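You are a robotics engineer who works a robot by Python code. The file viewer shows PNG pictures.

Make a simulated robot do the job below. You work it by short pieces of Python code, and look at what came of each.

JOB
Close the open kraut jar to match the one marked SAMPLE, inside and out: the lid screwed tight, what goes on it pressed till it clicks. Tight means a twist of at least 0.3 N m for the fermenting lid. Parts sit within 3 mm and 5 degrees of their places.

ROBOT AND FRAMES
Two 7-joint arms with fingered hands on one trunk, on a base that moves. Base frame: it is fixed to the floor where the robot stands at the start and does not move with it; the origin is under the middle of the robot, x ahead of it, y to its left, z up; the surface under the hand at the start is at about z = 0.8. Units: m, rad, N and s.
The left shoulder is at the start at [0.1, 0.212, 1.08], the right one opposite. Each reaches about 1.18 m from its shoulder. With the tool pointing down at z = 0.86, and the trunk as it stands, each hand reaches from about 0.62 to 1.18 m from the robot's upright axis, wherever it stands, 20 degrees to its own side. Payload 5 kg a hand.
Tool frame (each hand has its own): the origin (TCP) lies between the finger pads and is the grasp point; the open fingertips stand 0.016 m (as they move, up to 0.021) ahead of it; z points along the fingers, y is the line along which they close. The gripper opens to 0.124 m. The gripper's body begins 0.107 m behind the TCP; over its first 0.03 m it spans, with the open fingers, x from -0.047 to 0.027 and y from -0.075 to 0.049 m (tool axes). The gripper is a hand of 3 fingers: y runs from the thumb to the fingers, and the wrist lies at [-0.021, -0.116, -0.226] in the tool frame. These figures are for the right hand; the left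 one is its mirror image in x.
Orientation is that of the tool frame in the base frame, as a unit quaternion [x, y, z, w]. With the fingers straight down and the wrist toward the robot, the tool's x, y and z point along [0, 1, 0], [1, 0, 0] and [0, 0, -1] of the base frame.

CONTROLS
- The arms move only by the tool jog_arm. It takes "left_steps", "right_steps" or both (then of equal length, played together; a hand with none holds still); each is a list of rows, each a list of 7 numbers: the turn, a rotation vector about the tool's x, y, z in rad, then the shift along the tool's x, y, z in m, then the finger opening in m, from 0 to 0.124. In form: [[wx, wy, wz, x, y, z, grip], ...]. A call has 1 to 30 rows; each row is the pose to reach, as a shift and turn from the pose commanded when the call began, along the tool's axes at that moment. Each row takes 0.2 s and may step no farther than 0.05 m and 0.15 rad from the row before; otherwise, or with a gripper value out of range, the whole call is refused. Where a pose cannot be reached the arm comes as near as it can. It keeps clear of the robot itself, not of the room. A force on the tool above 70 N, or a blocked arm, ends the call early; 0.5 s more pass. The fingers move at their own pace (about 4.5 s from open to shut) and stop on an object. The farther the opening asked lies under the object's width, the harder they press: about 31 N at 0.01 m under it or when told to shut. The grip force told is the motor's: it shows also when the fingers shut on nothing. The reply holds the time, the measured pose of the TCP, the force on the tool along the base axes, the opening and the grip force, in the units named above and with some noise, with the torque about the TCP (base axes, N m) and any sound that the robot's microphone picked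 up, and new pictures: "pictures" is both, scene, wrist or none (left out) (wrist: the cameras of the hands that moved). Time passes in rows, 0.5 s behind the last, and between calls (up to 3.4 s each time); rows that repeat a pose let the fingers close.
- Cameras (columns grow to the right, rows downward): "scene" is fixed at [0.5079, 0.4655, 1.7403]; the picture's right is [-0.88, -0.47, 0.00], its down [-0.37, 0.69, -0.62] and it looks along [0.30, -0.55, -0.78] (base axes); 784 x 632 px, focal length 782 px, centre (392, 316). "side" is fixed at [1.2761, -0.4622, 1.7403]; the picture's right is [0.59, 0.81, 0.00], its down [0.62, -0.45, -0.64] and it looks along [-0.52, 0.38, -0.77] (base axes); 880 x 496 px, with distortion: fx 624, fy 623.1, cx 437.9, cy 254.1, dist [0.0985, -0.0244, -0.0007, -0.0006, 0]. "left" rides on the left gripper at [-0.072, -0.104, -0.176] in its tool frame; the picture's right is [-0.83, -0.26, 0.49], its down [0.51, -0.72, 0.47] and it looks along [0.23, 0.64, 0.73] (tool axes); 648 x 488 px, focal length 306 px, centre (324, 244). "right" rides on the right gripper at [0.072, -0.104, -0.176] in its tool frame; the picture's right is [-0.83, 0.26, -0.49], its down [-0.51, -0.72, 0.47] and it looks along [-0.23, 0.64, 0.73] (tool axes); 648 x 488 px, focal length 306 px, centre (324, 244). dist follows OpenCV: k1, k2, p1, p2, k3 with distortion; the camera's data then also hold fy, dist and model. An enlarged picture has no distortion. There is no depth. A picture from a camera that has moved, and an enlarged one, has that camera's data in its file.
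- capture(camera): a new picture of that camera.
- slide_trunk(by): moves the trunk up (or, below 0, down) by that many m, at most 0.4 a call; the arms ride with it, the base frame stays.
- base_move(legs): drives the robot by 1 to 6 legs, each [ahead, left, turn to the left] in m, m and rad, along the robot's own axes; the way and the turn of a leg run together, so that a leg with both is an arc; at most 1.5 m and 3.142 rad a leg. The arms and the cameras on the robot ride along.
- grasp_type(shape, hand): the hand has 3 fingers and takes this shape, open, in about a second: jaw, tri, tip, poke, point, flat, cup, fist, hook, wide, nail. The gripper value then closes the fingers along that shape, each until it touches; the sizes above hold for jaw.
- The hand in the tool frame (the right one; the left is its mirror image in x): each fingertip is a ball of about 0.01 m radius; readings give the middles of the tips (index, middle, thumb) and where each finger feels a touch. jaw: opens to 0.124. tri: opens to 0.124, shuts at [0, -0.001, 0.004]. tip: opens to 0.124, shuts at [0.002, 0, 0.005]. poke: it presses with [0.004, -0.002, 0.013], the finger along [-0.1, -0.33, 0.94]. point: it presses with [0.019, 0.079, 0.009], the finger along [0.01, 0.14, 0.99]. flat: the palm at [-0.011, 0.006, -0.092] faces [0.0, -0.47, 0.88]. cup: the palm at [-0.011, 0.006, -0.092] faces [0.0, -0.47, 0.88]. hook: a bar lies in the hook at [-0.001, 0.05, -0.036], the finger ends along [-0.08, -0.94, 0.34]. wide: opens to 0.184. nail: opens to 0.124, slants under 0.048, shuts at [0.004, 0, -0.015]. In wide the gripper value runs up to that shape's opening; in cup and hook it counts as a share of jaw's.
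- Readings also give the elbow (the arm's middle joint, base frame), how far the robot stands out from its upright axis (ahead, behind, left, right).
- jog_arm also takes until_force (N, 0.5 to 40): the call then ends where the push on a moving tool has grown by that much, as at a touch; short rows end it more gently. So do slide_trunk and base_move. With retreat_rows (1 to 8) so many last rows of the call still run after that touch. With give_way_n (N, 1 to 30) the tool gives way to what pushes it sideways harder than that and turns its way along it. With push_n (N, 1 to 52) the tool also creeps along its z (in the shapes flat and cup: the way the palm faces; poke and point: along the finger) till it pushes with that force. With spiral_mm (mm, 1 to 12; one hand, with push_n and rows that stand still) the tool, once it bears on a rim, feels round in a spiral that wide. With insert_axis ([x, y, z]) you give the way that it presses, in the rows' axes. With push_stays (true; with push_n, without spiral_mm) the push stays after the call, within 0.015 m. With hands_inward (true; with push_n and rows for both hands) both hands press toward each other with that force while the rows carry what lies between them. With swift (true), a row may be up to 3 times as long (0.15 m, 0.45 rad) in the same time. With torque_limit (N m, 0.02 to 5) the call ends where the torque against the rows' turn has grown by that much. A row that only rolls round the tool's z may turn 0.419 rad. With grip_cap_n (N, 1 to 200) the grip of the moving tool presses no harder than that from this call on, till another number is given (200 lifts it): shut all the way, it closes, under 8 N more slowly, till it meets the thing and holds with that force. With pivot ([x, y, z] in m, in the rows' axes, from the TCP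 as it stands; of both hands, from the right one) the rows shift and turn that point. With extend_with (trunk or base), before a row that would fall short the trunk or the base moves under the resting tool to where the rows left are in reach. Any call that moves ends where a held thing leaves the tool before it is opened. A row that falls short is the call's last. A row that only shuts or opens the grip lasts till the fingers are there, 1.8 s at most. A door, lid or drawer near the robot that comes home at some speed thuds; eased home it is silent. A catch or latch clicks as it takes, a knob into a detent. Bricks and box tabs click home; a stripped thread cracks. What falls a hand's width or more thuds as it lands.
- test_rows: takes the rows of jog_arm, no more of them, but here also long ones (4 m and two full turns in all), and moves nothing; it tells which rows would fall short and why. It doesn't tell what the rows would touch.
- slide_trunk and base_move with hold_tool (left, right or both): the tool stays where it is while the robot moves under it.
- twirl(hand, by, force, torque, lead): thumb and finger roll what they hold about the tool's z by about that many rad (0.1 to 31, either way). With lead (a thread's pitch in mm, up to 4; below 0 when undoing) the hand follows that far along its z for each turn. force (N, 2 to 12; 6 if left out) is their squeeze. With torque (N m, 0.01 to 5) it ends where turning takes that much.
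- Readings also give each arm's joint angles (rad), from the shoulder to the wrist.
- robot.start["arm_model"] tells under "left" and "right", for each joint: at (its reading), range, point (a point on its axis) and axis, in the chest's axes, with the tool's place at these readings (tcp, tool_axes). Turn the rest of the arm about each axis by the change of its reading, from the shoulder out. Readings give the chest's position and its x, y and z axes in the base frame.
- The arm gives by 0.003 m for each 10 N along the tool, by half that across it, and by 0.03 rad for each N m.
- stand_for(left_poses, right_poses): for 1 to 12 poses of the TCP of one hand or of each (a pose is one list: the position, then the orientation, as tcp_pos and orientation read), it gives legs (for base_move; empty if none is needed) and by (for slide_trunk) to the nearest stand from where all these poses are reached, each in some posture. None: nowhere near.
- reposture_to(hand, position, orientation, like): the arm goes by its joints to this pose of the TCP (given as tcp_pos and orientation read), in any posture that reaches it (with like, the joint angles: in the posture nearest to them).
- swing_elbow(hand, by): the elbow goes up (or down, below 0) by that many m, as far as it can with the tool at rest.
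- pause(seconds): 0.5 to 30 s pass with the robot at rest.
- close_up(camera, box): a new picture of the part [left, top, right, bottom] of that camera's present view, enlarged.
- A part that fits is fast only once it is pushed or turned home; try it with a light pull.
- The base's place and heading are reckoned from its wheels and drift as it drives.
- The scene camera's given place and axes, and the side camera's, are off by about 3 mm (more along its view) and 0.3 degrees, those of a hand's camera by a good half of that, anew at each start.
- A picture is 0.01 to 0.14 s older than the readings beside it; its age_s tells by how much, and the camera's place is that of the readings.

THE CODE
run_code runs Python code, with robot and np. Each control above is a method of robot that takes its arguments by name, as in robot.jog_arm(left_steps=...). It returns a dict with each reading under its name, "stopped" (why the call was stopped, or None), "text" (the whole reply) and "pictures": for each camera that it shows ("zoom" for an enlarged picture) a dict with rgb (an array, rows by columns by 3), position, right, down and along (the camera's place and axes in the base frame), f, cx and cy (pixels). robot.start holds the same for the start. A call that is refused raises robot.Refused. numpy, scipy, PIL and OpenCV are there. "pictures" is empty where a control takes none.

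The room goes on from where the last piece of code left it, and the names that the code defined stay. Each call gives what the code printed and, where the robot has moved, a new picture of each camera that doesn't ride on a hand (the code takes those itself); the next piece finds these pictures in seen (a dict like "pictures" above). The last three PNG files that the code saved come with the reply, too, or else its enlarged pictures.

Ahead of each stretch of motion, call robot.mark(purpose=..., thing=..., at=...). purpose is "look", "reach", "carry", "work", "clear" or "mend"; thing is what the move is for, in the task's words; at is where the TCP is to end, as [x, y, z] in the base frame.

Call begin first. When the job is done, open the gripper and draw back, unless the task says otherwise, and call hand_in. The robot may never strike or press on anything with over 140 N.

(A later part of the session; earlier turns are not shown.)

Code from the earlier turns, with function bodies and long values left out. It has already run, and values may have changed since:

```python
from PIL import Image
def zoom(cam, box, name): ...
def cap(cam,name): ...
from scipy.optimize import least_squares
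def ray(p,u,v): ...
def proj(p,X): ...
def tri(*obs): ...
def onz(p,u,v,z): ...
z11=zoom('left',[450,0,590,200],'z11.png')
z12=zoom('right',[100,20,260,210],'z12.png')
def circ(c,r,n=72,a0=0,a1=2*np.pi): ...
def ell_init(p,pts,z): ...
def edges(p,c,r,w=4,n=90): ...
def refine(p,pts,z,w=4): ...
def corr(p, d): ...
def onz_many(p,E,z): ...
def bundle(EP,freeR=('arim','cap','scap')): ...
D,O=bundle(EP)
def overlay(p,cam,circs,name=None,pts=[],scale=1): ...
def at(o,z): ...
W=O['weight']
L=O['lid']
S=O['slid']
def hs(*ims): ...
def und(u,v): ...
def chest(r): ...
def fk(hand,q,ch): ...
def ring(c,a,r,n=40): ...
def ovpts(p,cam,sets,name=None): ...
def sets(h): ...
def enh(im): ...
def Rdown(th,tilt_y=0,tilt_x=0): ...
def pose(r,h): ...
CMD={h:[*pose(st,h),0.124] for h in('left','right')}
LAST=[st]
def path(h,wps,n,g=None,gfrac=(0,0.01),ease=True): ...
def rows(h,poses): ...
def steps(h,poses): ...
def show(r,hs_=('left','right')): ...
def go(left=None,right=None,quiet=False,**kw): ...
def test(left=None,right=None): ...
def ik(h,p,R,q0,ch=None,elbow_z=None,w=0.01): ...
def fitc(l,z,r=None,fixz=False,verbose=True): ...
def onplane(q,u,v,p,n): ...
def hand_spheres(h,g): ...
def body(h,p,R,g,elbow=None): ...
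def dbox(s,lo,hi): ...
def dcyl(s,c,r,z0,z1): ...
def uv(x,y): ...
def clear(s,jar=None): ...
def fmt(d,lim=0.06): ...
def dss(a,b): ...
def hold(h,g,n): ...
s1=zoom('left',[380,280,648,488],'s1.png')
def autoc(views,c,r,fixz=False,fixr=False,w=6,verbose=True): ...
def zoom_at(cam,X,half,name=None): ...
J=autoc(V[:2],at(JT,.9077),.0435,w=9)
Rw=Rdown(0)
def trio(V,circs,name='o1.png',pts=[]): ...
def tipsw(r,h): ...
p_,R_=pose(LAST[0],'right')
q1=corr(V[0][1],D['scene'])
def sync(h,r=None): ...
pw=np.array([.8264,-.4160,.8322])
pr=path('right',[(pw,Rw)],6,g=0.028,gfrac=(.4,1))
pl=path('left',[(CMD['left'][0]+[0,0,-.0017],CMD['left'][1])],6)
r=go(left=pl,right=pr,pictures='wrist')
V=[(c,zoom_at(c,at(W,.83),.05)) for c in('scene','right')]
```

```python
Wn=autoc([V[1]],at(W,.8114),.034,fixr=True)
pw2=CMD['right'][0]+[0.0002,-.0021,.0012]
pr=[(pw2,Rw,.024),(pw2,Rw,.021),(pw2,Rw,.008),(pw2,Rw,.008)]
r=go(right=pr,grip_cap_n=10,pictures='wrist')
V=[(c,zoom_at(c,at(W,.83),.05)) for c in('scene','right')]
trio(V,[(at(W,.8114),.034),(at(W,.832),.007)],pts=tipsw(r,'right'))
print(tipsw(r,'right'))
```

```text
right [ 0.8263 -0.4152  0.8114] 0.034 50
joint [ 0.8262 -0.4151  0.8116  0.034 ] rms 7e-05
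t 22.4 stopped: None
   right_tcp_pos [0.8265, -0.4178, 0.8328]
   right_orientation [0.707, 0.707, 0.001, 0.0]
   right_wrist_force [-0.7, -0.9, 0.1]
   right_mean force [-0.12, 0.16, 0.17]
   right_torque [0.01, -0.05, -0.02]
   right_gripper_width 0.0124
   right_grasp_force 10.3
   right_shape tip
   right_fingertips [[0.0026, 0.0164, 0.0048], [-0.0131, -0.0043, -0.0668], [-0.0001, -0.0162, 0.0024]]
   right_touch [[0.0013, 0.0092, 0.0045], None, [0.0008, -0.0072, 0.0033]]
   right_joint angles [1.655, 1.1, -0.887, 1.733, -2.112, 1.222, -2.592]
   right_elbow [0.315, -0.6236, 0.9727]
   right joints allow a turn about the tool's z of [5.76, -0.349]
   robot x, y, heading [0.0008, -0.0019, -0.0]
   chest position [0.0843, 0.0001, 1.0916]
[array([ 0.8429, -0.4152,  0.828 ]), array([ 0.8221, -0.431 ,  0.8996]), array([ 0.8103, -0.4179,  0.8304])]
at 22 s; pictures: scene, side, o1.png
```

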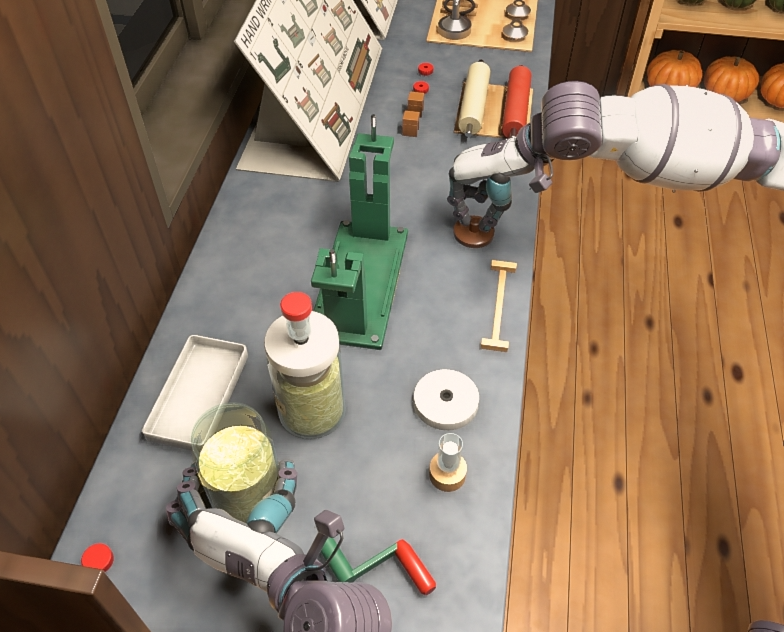

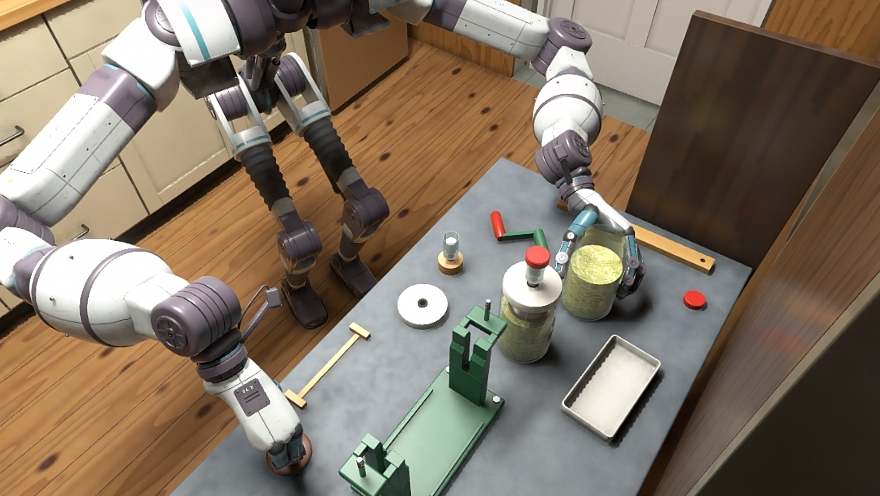

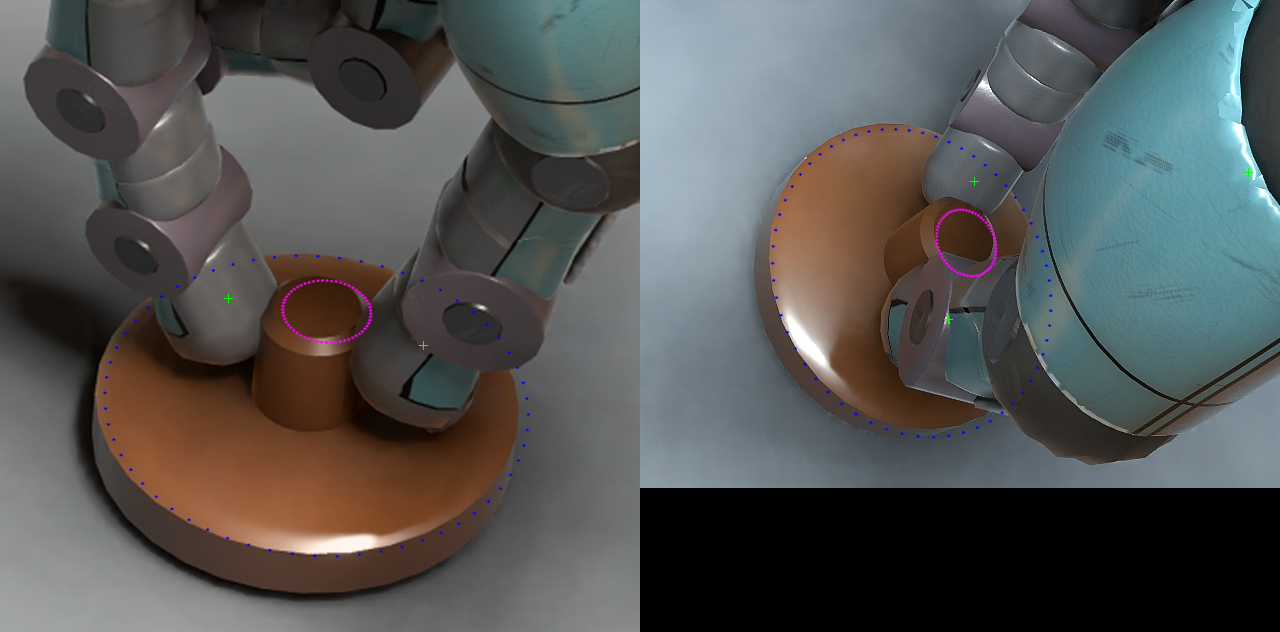

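```python
Wn=autoc(V,at(W,.8114)+[.0015,0,0],.034,fixr=True,fixz=True)
p_,R_=pose(LAST[0],'right'); wt=R_.T@(at(Wn,.8114)-p_); print('weight in tool',wt)
Rc=Rdown(12); ph=at(J,1.008)-at(Rc@wt,0)
pr=path('right',[(p_+[0,.004,.06],Rw),(np.array([.805,-.21,1.06]),Rdown(4)),(np.array([.825,.03,1.095]),Rdown(9)),(np.array([.878,.143,1.055]),Rc),(ph,Rc)],28)
print(steps('right',pr))
sl=body('left',*pose(LAST[0],'left'),.09,np.array(LAST[0]['left_elbow']))
def check(h,ps,other=None,extra=None,ez=None,g=None,lim=.05):
    q=np.array(LAST[0][h+'_joint angles']); worst={}
    for p,R,gg in ps:
        q,e,el=ik(h,p,R,q,ch=chest(LAST[0]),elbow_z=ez); s=body(h,p,R,g or gg,el)
        if extra is not None: s=np.r_[s,[[*(p+R@np.array(x[:3])),x[3]] for x in extra]]
        d=clear(s); 
        if other is not None: d['other']=dss(s,other)
        for k,v in d.items(): worst[k]=min(worst.get(k,9),v)
    print(h,fmt(worst,lim),'q',q.round(2),'elbow',el,'err',round(e,4))
check('right',pr,sl,[(0,0,.02,.034)]); test(right=pr)
```

```text
scene [ 0.828  -0.4159  0.8114] 0.0339 69
right [ 0.8274 -0.4148  0.8114] 0.0339 59
joint [ 0.8278 -0.4155  0.8114  0.034 ] rms 0.00039
weight in tool [0.0023 0.0013 0.0214]
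(np.float64(0.0438), 0.015)
right {'table': -0.009, 'sample': 0.024, 'jar': -0.014, 'post': 0.031} q [ 2.14  0.14 -1.12  1.34 -2.26  1.57 -2.31] elbow [ 0.5785 -0.2468  1.0618] err 0.0
every row is in reach
right fingertips at the last pose, as now bent (base frame): [[0.9, 0.163, 1.001], [0.884, 0.144, 1.073], [0.87, 0.154, 1.003]]
at 22 s; pictures: scene, side
```

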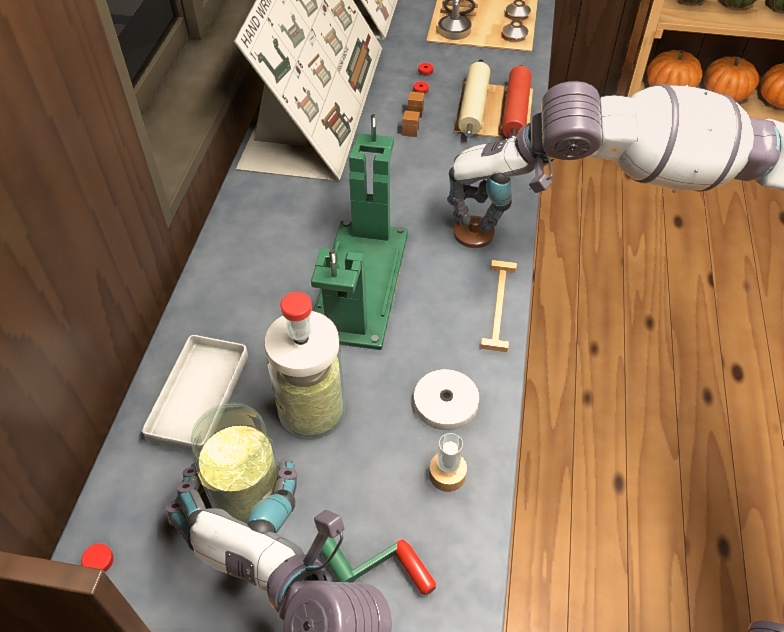

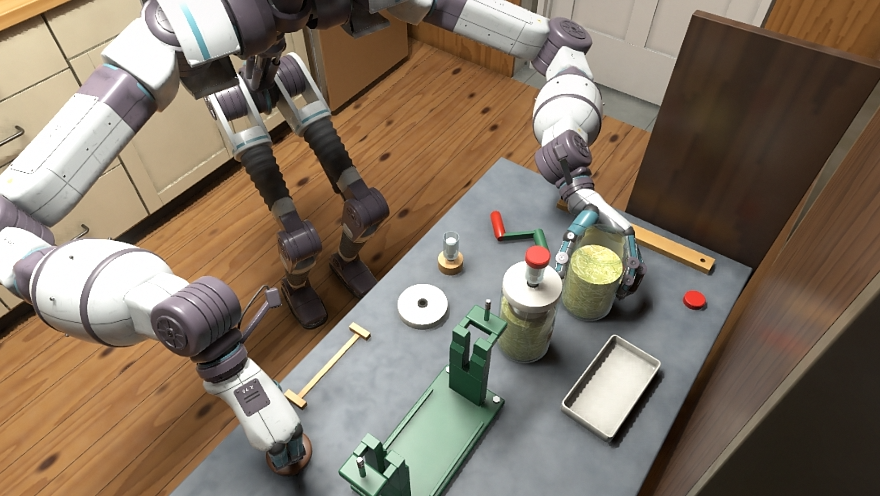

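```python
robot.mark(purpose='carry',thing='weight for inside the jar',at=[float(ph[0]),float(ph[1]),0.945])
r=go(right=pr,pictures='wrist'); show(r,['left'])
p_,R_=pose(r,'right'); wc=p_+R_@wt
V=[(c,zoom_at(c,at(J,.965),.075)) for c in('scene','side','left','right')]
cs=[(wc,.034),(wc-[0,0,.0095],.034),(at(J,.9635),.038),(at(J,.9077),.0435)]
trio(V[:2],cs,'o1.png',pts=tipsw(r,'right')); trio(V[2:],cs,'o2.png',pts=tipsw(r,'right'))
```

```text
t 28.4 stopped: None
   right_tcp_pos [0.8867, 0.1555, 1.0064]
   right_orientation [0.629, 0.778, 0.002, 0.003]
   right_wrist_force [-0.2, -0.5, -1.2]
   right_torque [0.01, 0.01, 0.01]
   right_gripper_width 0.0137
   right_grasp_force 10.3
   right_shape tip
   right_fingertips [[0.002, 0.0168, 0.0053], [-0.013, -0.003, -0.0716], [0.0014, -0.0172, 0.0029]]
   right_touch [[0.0023, 0.009, 0.005], None, [0.0007, -0.0084, 0.0027]]
   right_joint angles [2.145, 0.145, -1.136, 1.347, -2.251, 1.553, -2.299]
   right_elbow [0.5788, -0.2497, 1.0694]
   right joints allow a turn about the tool's z of [1.745, -0.524]
   robot x, y, heading [0.0008, -0.0019, -0.0]
   chest position [0.0843, 0.0001, 1.0911]
t 28.4 stopped: None
   left_tcp_pos [0.8875, 0.1557, 0.8645]
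   left_orientation [0.4, 0.738, -0.259, 0.478]
   left_wrist_force [3.2, -1.0, 1.0]
   left_torque [0.04, -0.08, 0.09]
   left_gripper_width 0.0872
   left_grasp_force 25.1
   left_shape jaw
   left_fingertips [[-0.0081, 0.0506, 0.0048], [0.015, 0.0533, 0.0054], [-0.0008, -0.055, 0.0034]]
   left_touch [[-0.0084, 0.0449, 0.0044], [0.0152, 0.0455, 0.0041], [-0.0007, -0.0477, 0.0006]]
   left_joint angles [1.499, 0.922, -0.969, 1.902, 0.356, -0.696, 2.196]
   left_elbow [0.3515, 0.5733, 0.8912]
   robot x, y, heading [0.0008, -0.0019, -0.0]
   chest position [0.0843, 0.0001, 1.0911]
at 28 s; pictures: scene, side, o1.png, o2.png
```

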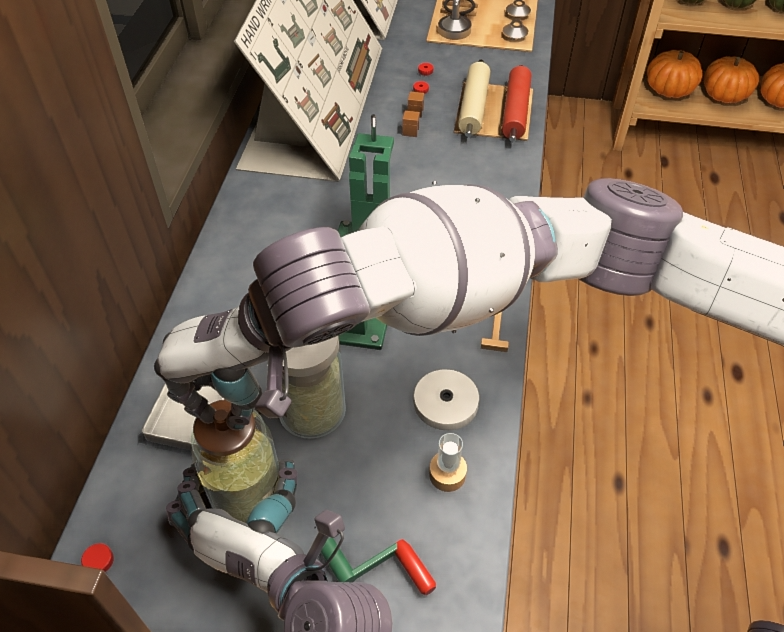

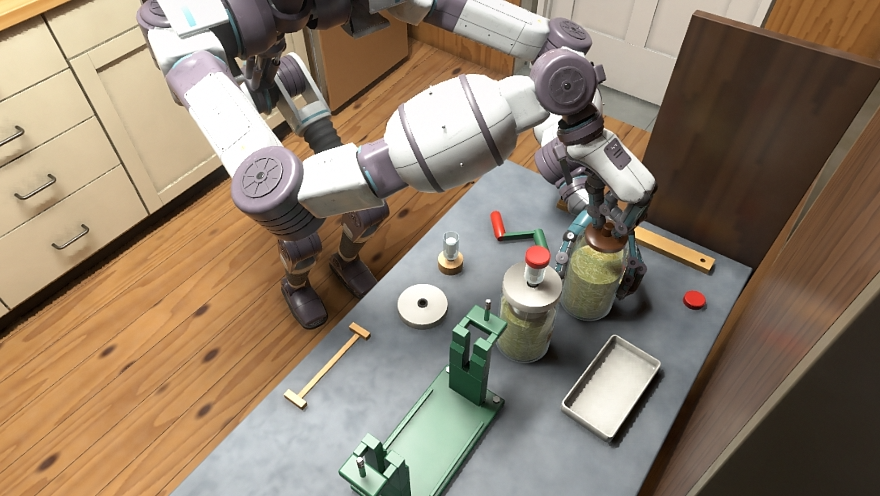

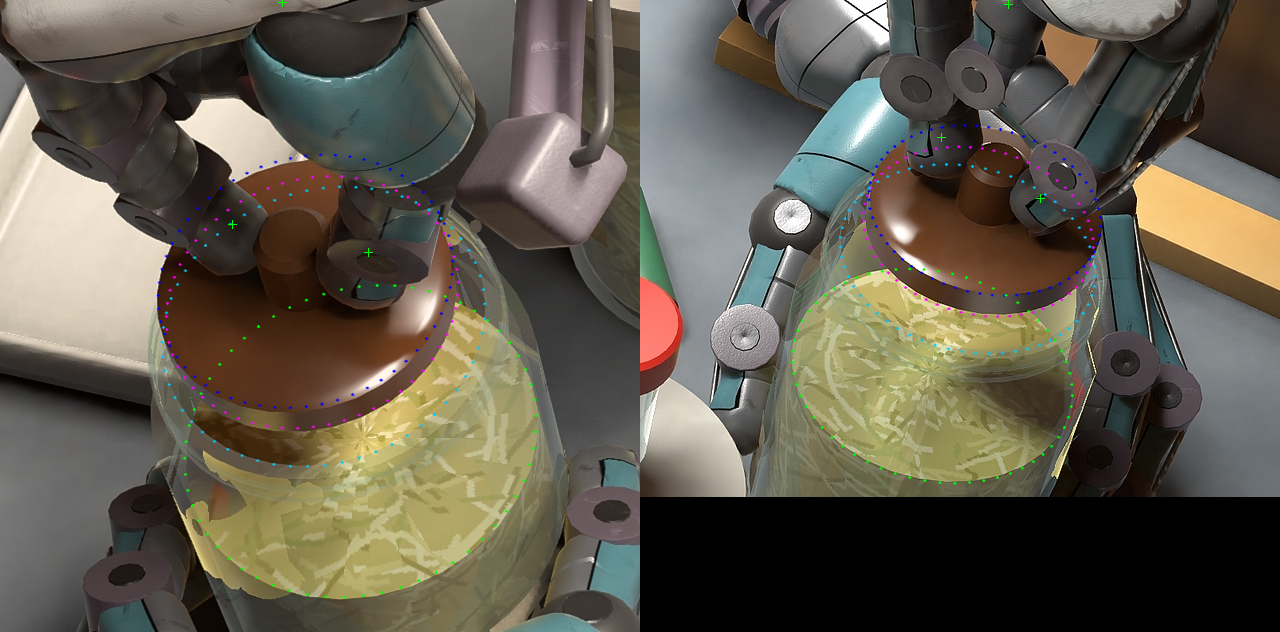

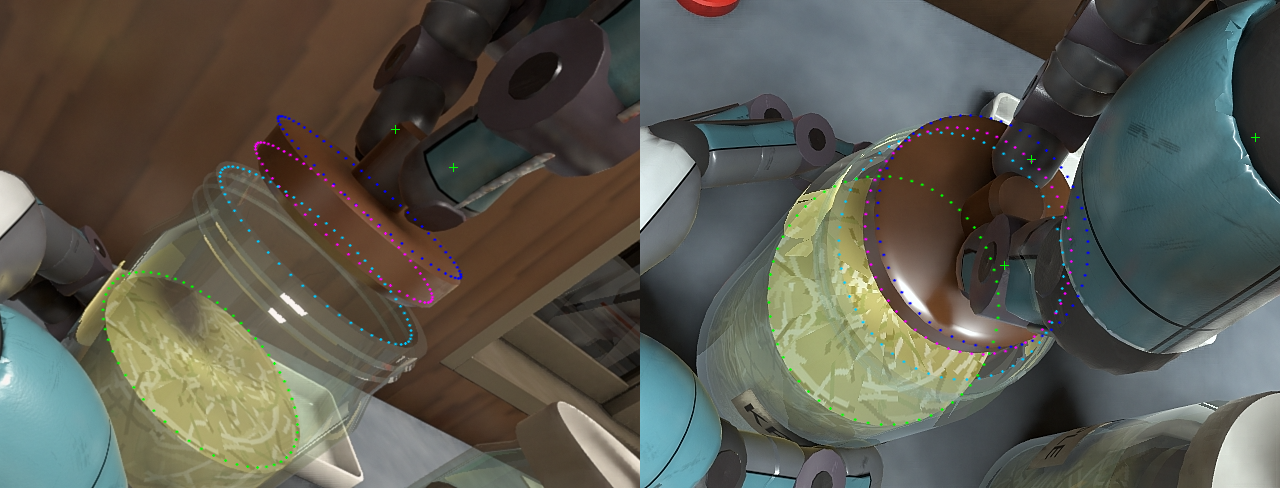

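```python
def tiltfit(views,c,r,w=6,verbose=True):
    Es=[]
    for cam,p in views:
        q=corr(p,D[cam]); cc,rr,E=refine(q,proj(q,circ(c,r,8)),c[2],w=w); Es.append((q,E))
        if verbose: print(cam,cc,round(rr,4),len(E))
    def f(x):
        n=np.array([x[3],x[4],1.]); out=[]
        for q,E in Es:
            d=q['along'][None]+np.outer((E[:,0]-q['cx'])/q['f'],q['right'])+np.outer((E[:,1]-q['cy'])/q['f'],q['down'])
            P=q['position']+d*(((x[:3]-q['position'])@n)/(d@n))[:,None]
            out.append(np.linalg.norm(P-x[:3],axis=1)-r)
        return np.concatenate(out)
    s=least_squares(f,np.r_[c,0,0],x_scale=.001); print('centre',s.x[:3],'lean deg',np.degrees(s.x[3:]).round(1),'rms',np.sqrt(np.mean(s.fun**2)).round(5)); return s.x
print('predicted',wc)
wf=tiltfit(V[:2],wc-[0,0,.001],.034)
J=autoc(V[:2],at(J,.9077),.0435); tiltfit(V[:2],at(J,.9077),.0435,verbose=False)
autoc([V[3]],wf[:3],.034,fixz=True); autoc([V[3]],at(J,.9077),.0435,fixz=True,fixr=True)
```

```text
predicted [0.8876 0.158  0.985 ]
scene [0.8876 0.1587 0.984 ] 0.034 62
side [0.8872 0.159  0.984 ] 0.0337 53
centre [0.8874 0.1588 0.9844] lean deg [-0.7 -0. ] rms 0.00015
scene [0.8867 0.1575 0.9077] 0.0434 55
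side [0.8868 0.1575 0.9077] 0.0435 64
joint [0.8868 0.1575 0.9077 0.0434] rms 9e-05
centre [0.8868 0.1574 0.9078] lean deg [0. 0.] rms 0.0001
right [0.8873 0.1587 0.9844] 0.0339 56
joint [0.8873 0.1587 0.9844 0.034 ] rms 0.0001
right [0.8867 0.1574 0.9077] 0.0433 53
joint [0.8868 0.1574 0.9077 0.0435] rms 0.00018
at 28 s; pictures: none, as the robot has not moved
```

```python
c0=CMD['right'][0].copy(); Rc=CMD['right'][1]; dxy=np.array([-.0006,-.0013,0])
dz=[.003,.008,.013,.018,.023,.028,.033,.038,.042,.0455,.0485,.051,.053,.055,.057,.059,.061,.063,.065,.0665]
pr=[(c0+dxy-[0,0,d],Rc,.008) for d in dz]
r=go(right=pr,until_force=2.5,pictures='wrist'); show(r,['left'])
p_,R_=pose(r,'right'); wt=np.array([.003,.0012,.022]); wc=p_+R_@wt; print(wc)
V=[(c,zoom_at(c,at(J,.945),.06)) for c in('scene','side','left','right')]
cs=[(wc,.034),(at(J,.9635),.038)]
trio(V[:2],cs,'o1.png'); trio(V[2:],cs,'o2.png')
```

```text
t 32.3 stopped: stopped in row 17 (right hand): the force on the tool changed by as much as was asked; the commanded pose now lies on the row's line, as far along as the tool got
   right_tcp_pos [0.8853, 0.1553, 0.9505]
   right_orientation [0.628, 0.778, 0.002, 0.003]
   right_wrist_force [-1.8, -1.1, -1.7]
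   right_torque [-0.02, 0.0, -0.01]
   right_gripper_width 0.0135
   right_grasp_force 9.8
   right_shape tip
   right_fingertips [[0.002, 0.0168, 0.0053], [-0.013, -0.003, -0.0716], [0.001, -0.0154, 0.0032]]
   right_touch [[0.0023, 0.0092, 0.0046], None, [0.0008, -0.0079, 0.0039]]
   right_joint angles [2.079, 0.166, -1.168, 1.388, -2.293, 1.51, -2.271]
   right_elbow [0.5747, -0.2572, 1.0338]
   right joints allow a turn about the tool's z of [1.745, -0.524]
   robot x, y, heading [0.0008, -0.0019, -0.0]
   chest position [0.0847, 0.0001, 1.0896]
   stopped in row 17 (right hand) the force on the tool changed by as much as was asked; the commanded pose now lies on the row's line, as far along as the tool got
t 32.3 stopped: stopped in row 17 (right hand): the force on the tool changed by as much as was asked; the commanded pose now lies on the row's line, as far along as the tool got
   left_tcp_pos [0.8865, 0.1563, 0.8646]
   left_orientation [0.4, 0.738, -0.26, 0.477]
   left_wrist_force [0.1, -2.1, -3.0]
   left_torque [0.0, -0.04, -0.02]
   left_gripper_width 0.0872
   left_grasp_force 25.7
   left_shape jaw
   left_fingertips [[-0.0081, 0.0506, 0.0048], [0.015, 0.0533, 0.0054], [-0.0004, -0.0552, 0.0042]]
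   left_touch [[-0.0084, 0.0449, 0.0044], [0.0159, 0.0461, 0.0038], [-0.0003, -0.0476, 0.0018]]
   left_joint angles [1.503, 0.923, -0.969, 1.906, 0.363, -0.698, 2.192]
   left_elbow [0.3527, 0.5742, 0.8922]
   robot x, y, heading [0.0008, -0.0019, -0.0]
   chest position [0.0847, 0.0001, 1.0896]
   stopped in row 17 (right hand) the force on the tool changed by as much as was asked; the commanded pose now lies on the row's line, as far along as the tool got
[0.886  0.1585 0.9285]
at 32 s; pictures: scene, side, o1.png, o2.png
```

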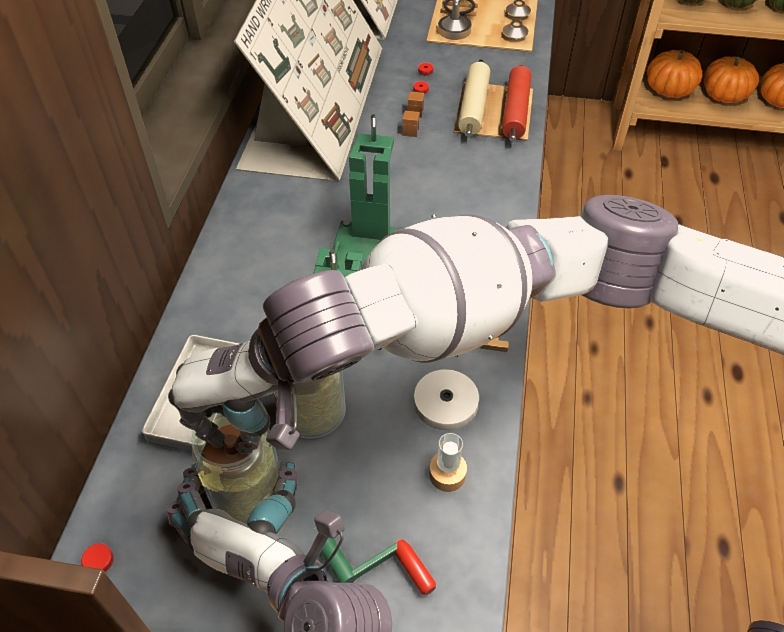

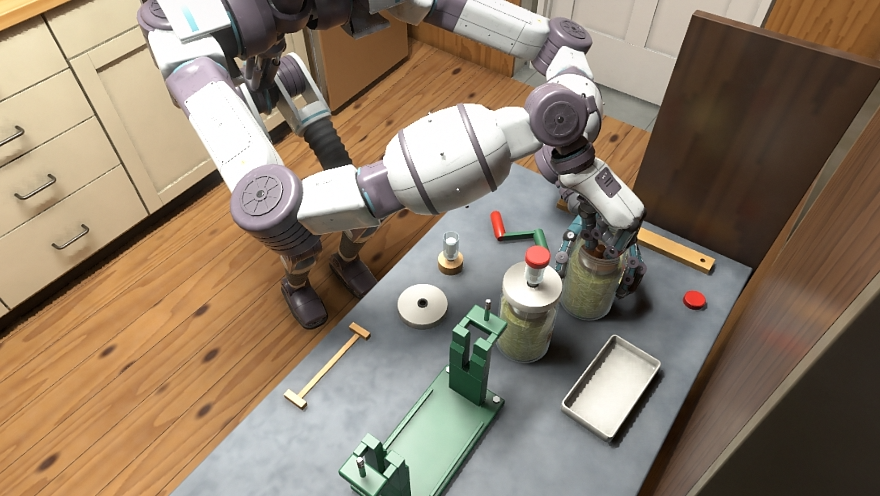

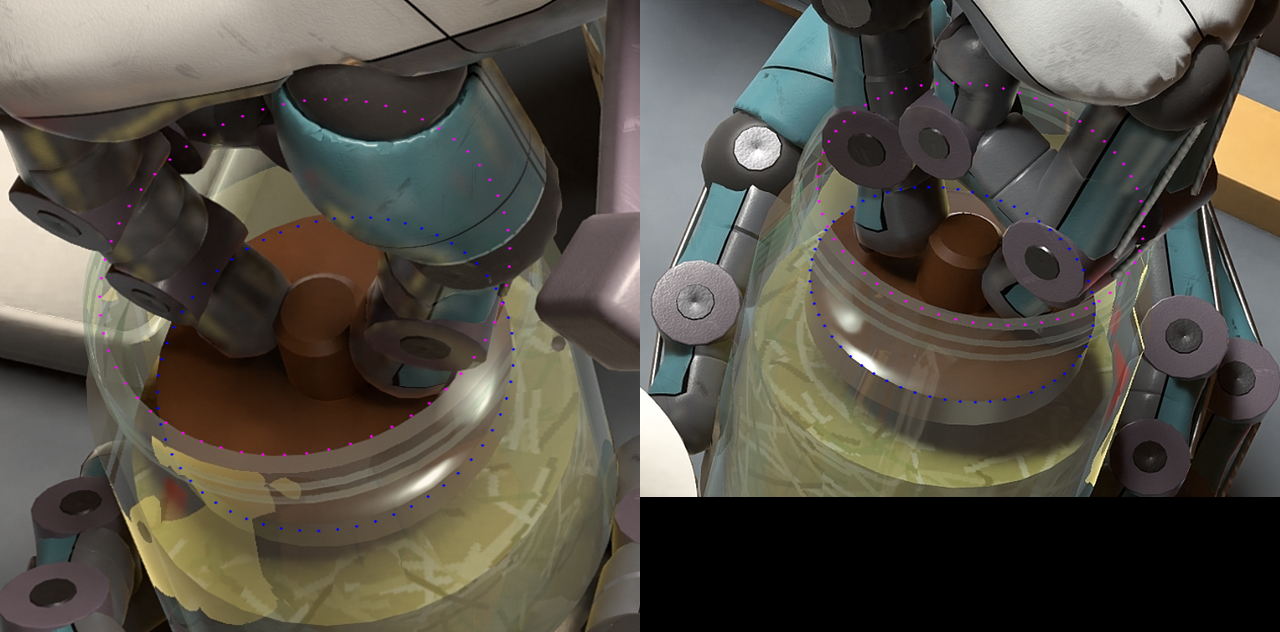

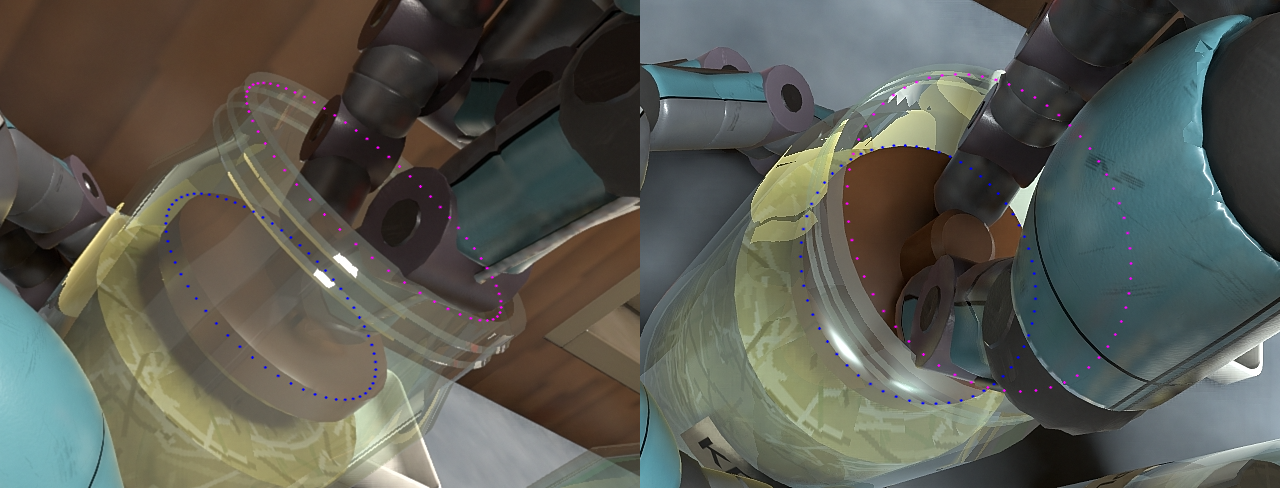

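```python
qs_=corr(V[0][1],D['scene']); qd_=corr(V[1][1],D['side']); ql_=corr(V[2][1],D['left']); qr_=corr(V[3][1],D['right'])
jt=R_.T@(at(J,.9635)-p_); print('rim centre in tool',jt)
X,e=tri((qs_,424+72,347),(ql_,402+4,218),(qr_,927-640+4,312)); print('thumb IP +x face',R_.T@(X-p_),e)
X,e=tri((qs_,143+72,297),(ql_,320+4,130)); print('index DIP +x face',R_.T@(X-p_),e)
X,e=tri((qs_,57+72,213),(ql_,367+4,28)); print('index PIP +x face',R_.T@(X-p_),e)
print('thumb IP -x',R_.T@(onplane(qd_,348,148,p_-.013*R_[:,0],R_[:,0])-p_),'index DIP -x',R_.T@(onplane(qd_,523,261,p_-.008*R_[:,0],R_[:,0])-p_))
wf=tiltfit([V[0],V[1],V[3]],wc,.034,w=5); Jn=autoc(V[:2],at(J,.9077),.0435,fixz=True,fixr=True)
```

```text
rim centre in tool [ 0.0018  0.002  -0.013 ]
thumb IP +x face [ 0.0139 -0.0295 -0.0211] [0.0013, 0.0012, 0.0011]
index DIP +x face [ 0.0118  0.0301 -0.0095] [0.0015, 0.0015]
index PIP +x face [ 0.0138  0.0424 -0.0347] [0.0003, 0.0003]
thumb IP -x [-0.013  -0.0223 -0.0261] index DIP -x [-0.008   0.0242 -0.017 ]
scene [0.8862 0.1591 0.9285] 0.034 14
side [0.886  0.1587 0.9285] 0.0339 61
right [0.8862 0.1578 0.9285] 0.0341 54
centre [0.8861 0.1583 0.9288] lean deg [-0.1  0.3] rms 0.0003
scene [0.8857 0.1579 0.9077] 0.0434 50
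side [0.8858 0.158  0.9077] 0.0435 49
joint [0.8858 0.1579 0.9077 0.0435] rms 0.00011
at 32 s; pictures: none, as the robot has not moved
```

```python
robot.mark(purpose='clear',thing='weight for inside the jar',at=(p_+[0,0,.04]).tolist())
c0,Rc=CMD['right'][:2]
pr=[(c0,Rc,.0165),(c0,Rc,.020),(c0,Rc,.020),(c0+[0,0,.002],Rc,.020),(c0+[0,0,.007],Rc,.023),(c0+[0,0,.016],Rc,.027),(c0+[0,0,.028],Rc,.033),(c0+[0,0,.04],Rc,.04),(c0+[0,0,.05],Rc,.05)]
r=go(right=pr,pictures='wrist')
V=[(c,zoom_at(c,at(J,.93),.065)) for c in('scene','side','left','right')]
J=autoc(V[:2],at(Jn,.9077),.0435,fixz=True,fixr=True)
cs=[(at(J,.9191),.034),(at(J,.9397),.007),(at(J,.9077),.0435)]
trio(V[:2],cs,'o1.png'); trio(V[2:],cs,'o2.png')
```

```text
t 35.5 stopped: None
   right_tcp_pos [0.8843, 0.1559, 1.0002]
   right_orientation [0.629, 0.778, 0.001, 0.002]
   right_wrist_force [0.6, -0.2, 0.7]
   right_torque [-0.01, 0.03, -0.04]
   right_gripper_width 0.0534
   right_grasp_force 0.0
   right_shape tip
   right_fingertips [[-0.0002, 0.0358, 0.0055], [-0.0132, -0.0042, -0.0565], [-0.0002, -0.0369, 0.004]]
   right_joint angles [2.143, 0.152, -1.147, 1.358, -2.246, 1.548, -2.29]
   right_elbow [0.5812, -0.2519, 1.0621]
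   right joints allow a turn about the tool's z of [1.745, -0.524]
   robot x, y, heading [0.0008, -0.0019, -0.0]
   chest position [0.0849, 0.0003, 1.0896]
scene [0.8858 0.1582 0.9077] 0.0434 75
side [0.8858 0.1582 0.9077] 0.0435 69
joint [0.8858 0.1582 0.9077 0.0435] rms 0.00011
at 35 s; pictures: scene, side, o1.png, o2.png
```

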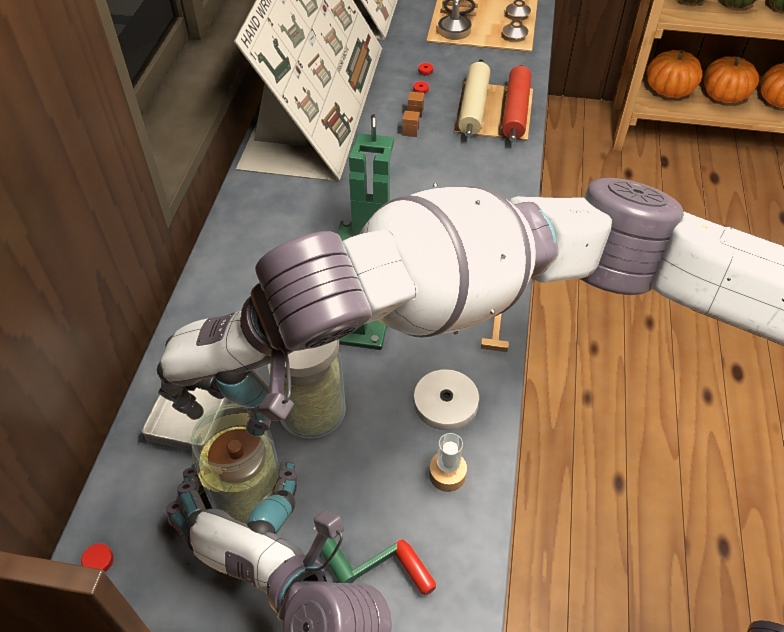

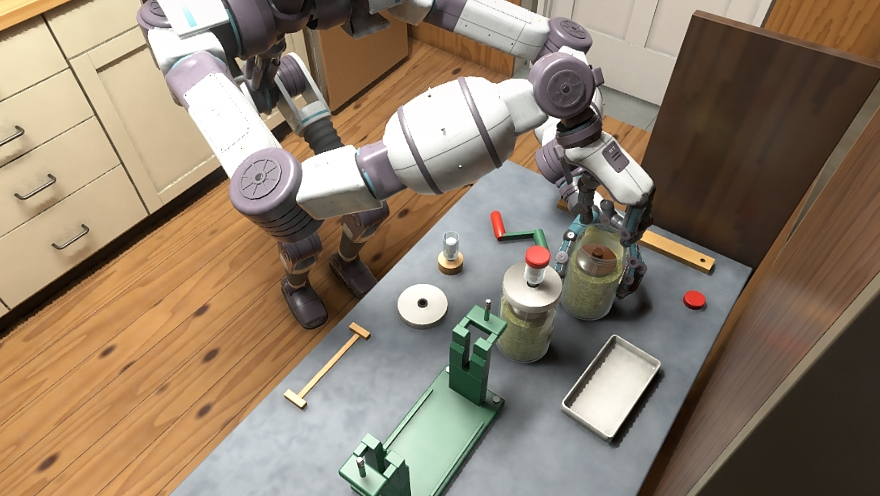

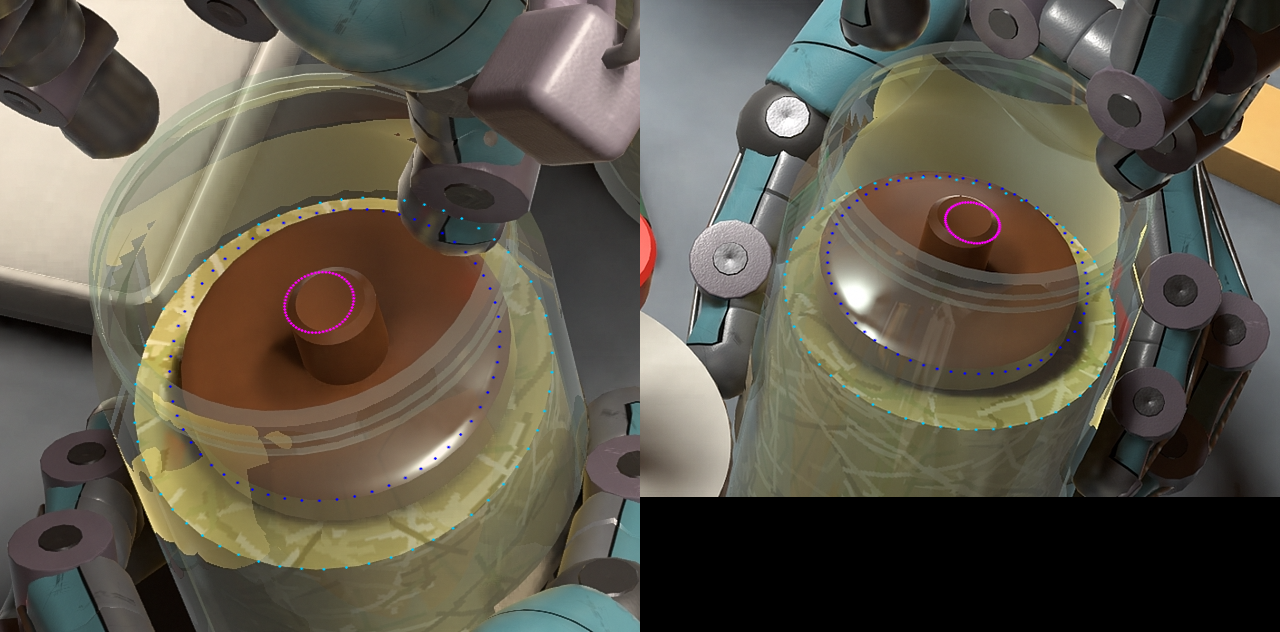

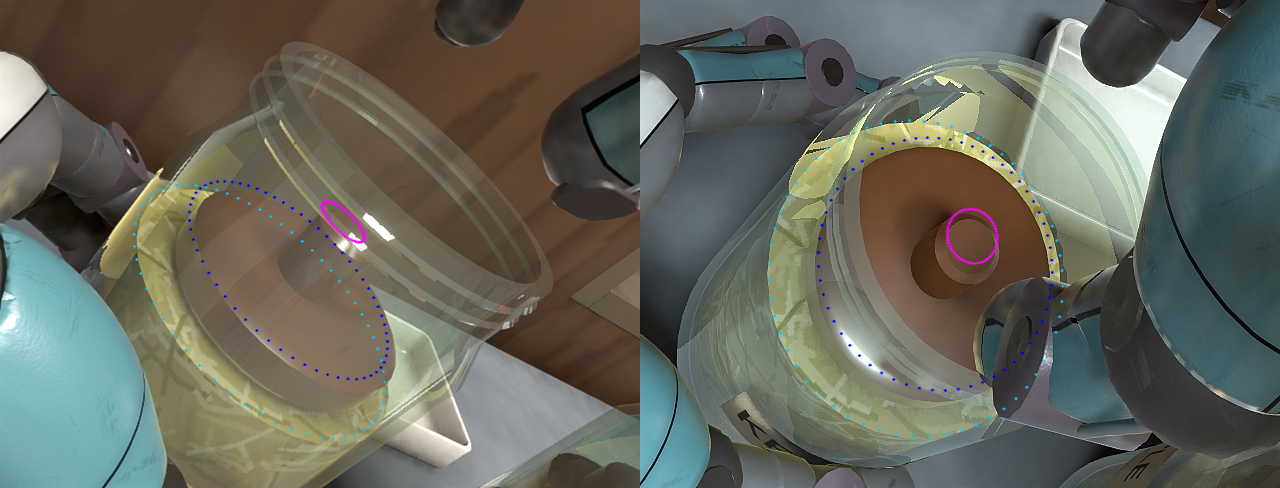

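```python
g=at(J,.9191)+[-.0024,-.0008,0]
wf=tiltfit(V[:2],g,.034,w=4); print('offset',wf[:2]-J[:2],np.linalg.norm(wf[:2]-J[:2]))
a=autoc([V[3]],at(wf,wf[2]),.034,fixz=True); b=autoc([V[3]],at(J,.9077),.0435,fixz=True); print('right cam offset',a[:2]-b[:2],np.linalg.norm(a[:2]-b[:2]))
cs=[(at(S,.9191),.034),(at(S,.9077),.0435),(at(S,.925),.009)]
ims=[overlay(s1,'left',cs),overlay(z11,'left',cs),overlay(z12,'right',cs)]
Image.fromarray(hs(*ims)).save('o1.png')
```

```text
scene [0.8838 0.157  0.9191] 0.0339 68
side [0.8833 0.1577 0.9191] 0.034 75
centre [0.8836 0.1573 0.9196] lean deg [0.1 0.1] rms 0.00011
offset [-0.0022 -0.0009] 0.0024317525482789007
right [0.8828 0.1574 0.9196] 0.0338 68
joint [0.8828 0.1574 0.9196 0.0338] rms 8e-05
right [0.885  0.1584 0.9077] 0.0433 69
joint [0.885  0.1584 0.9077 0.0433] rms 9e-05
right cam offset [-0.0023 -0.001 ] 0.0024833397948799117
at 35 s; pictures: o1.png
```

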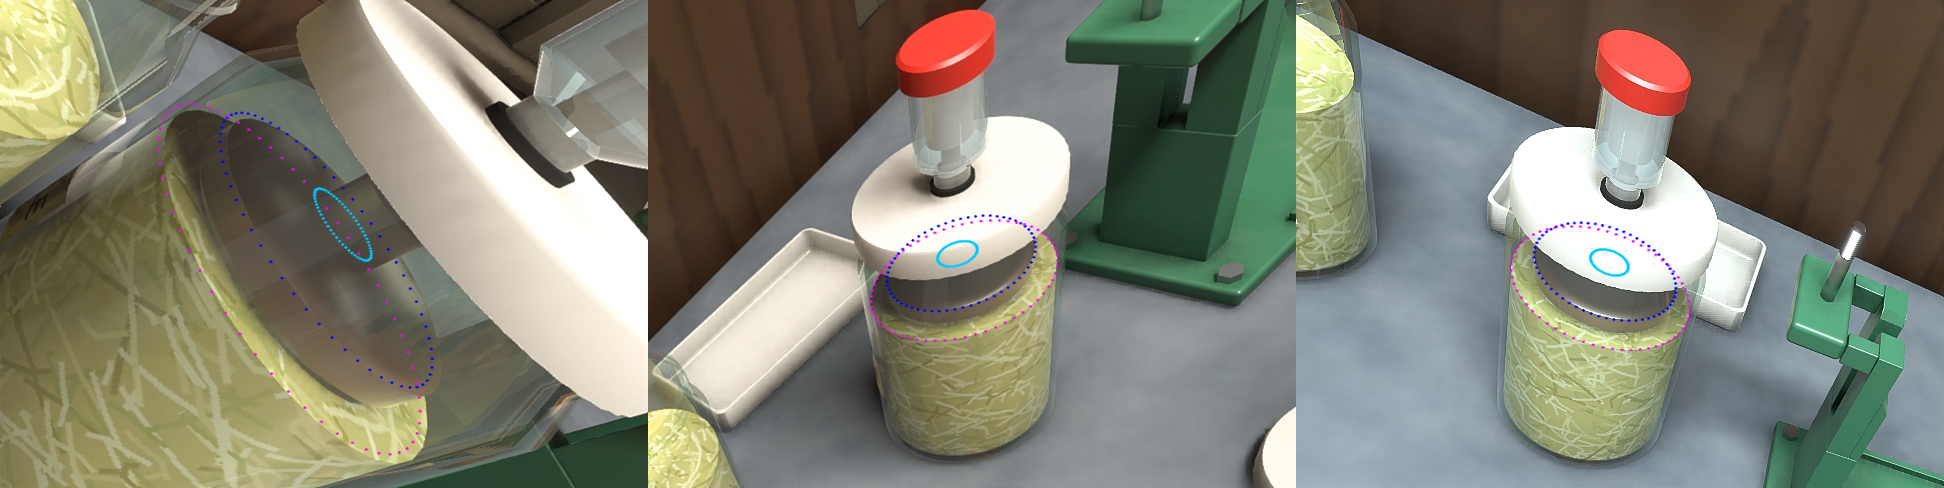

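```python
woff=wf[:2]-J[:2]
Vl=[(c,zoom_at(c,at(L,.815),.06)) for c in('scene','side')]
L=autoc(Vl,at(L,.8157),.0451)
sync('right'); Rl=Rdown(28)
sl=body('left',*pose(LAST[0],'left'),.09,np.array(LAST[0]['left_elbow']))
plid=at(L,.845)+.0015*Rl[:,0]
def mk(): return path('right',[(np.array([.775,.075,1.015]),Rdown(15)),(np.array([.715,-.05,.95]),Rdown(22)),(plid+[-.002,.002,.035],Rl),(plid,Rl)],18,g=.112)
CMD['right'][2]=.124; pr=mk(); print(steps('right',pr)); check('right',pr,sl); test(right=pr)
```

```text
scene [ 0.7249 -0.0951  0.8157] 0.0451 86
side [ 0.725  -0.0952  0.8157] 0.0451 90
joint [ 0.7249 -0.0952  0.8156  0.0451] rms 5e-05
(np.float64(0.0399), 0.035)
right {'table': 0.029, 'sample': 0.03, 'jar': 0.021, 'post': 0.044} q [ 1.77  0.82 -1.05  2.07 -2.14  1.35 -2.5 ] elbow [ 0.4258 -0.5384  0.9446] err 0.0
every row is in reach
right fingertips at the last pose, as now bent (base frame): [[0.756, -0.077, 0.841], [0.727, -0.107, 0.903], [0.692, -0.111, 0.842]]
at 35 s; pictures: scene, side, 096_zoom.png, 097_zoom.png
```

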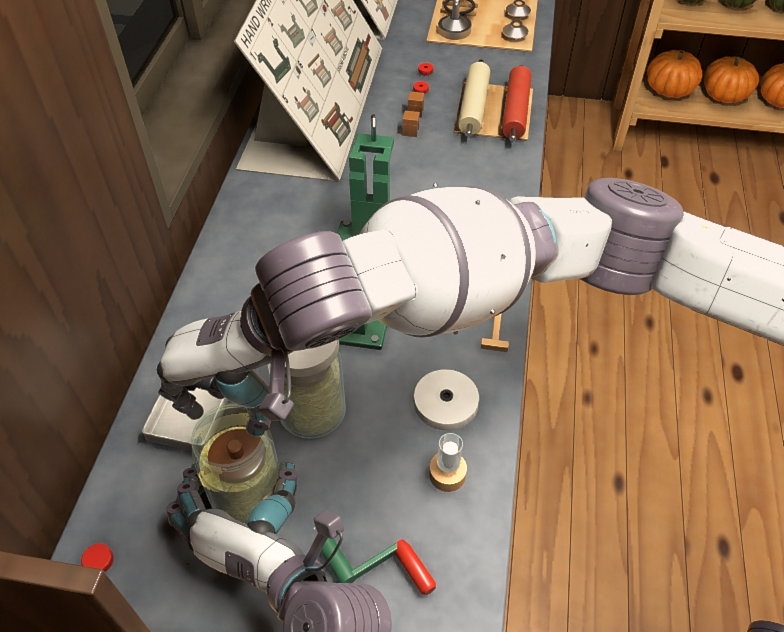

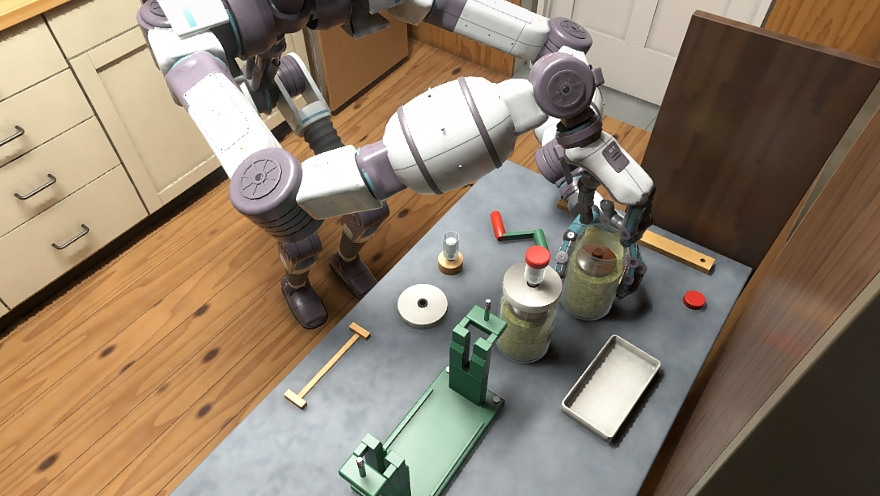

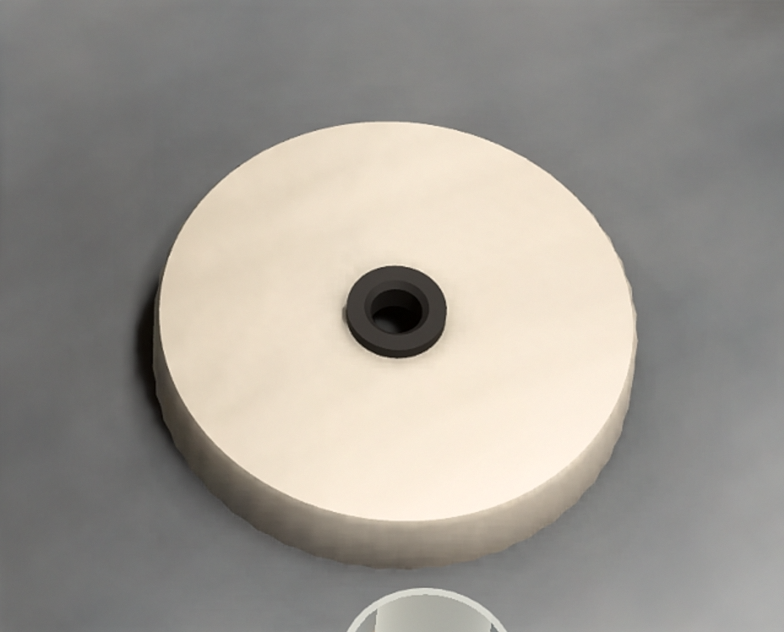

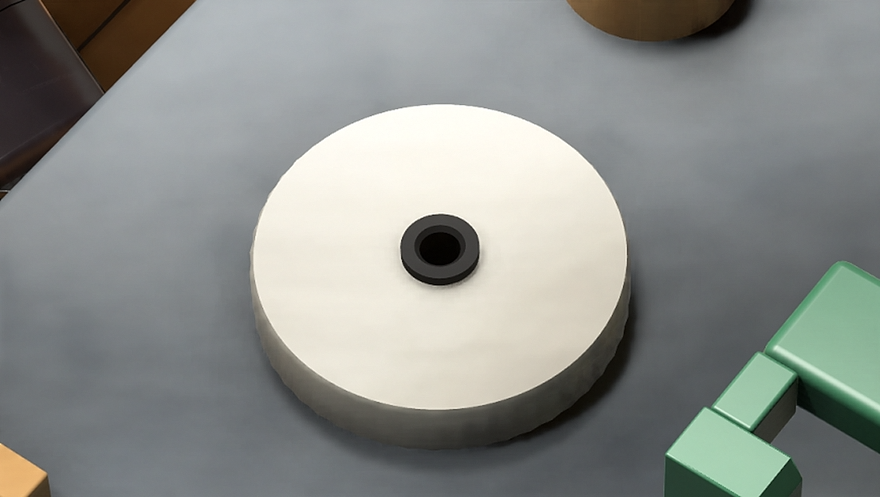

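```python
robot.mark(purpose='reach',thing='fermenting lid',at=[float(L[0]),float(L[1]),0.817])
r=robot.grasp_type(shape='tri',hand='right'); LAST[0]=r
r=go(right=pr,grip_cap_n=200,pictures='wrist')
V=[(c,zoom_at(c,at(L,.825),.085)) for c in('scene','side','right')]
trio(V,[(L[:3],.0451)],pts=tipsw(r,'right'))
Lr=autoc([V[2]],L[:3],.0451,fixr=True); print(CMD['right'][0],tipsw(r,'right'))
```

```text
t 40.5 stopped: None
   right_tcp_pos [0.7238, -0.0949, 0.8453]
   right_orientation [0.517, 0.856, -0.001, 0.0]
   right_wrist_force [-0.4, 0.5, -0.3]
   right_torque [-0.01, -0.01, 0.01]
   right_gripper_width 0.1153
   right_grasp_force 0.1
   right_shape tri
   right_fingertips [[0.0123, 0.0626, 0.0061], [-0.0122, 0.0667, 0.0047], [0.0007, -0.0665, 0.004]]
   right_joint angles [1.763, 0.813, -1.047, 2.068, -2.145, 1.358, -2.498]
   right_elbow [0.4236, -0.5373, 0.9453]
   right joints allow a turn about the tool's z of [5.76, -0.349]
   robot x, y, heading [0.0008, -0.0019, -0.0]
   chest position [0.0844, 0.0008, 1.092]
right [ 0.7247 -0.0946  0.8156] 0.0452 56
joint [ 0.7245 -0.0946  0.816   0.0451] rms 6e-05
[ 0.7242 -0.0938  0.845 ] [array([ 0.7735, -0.0549,  0.8391]), array([ 0.7885, -0.0747,  0.8405]), array([ 0.6646, -0.1252,  0.8414])]
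at 41 s; pictures: scene, side, o1.png
```

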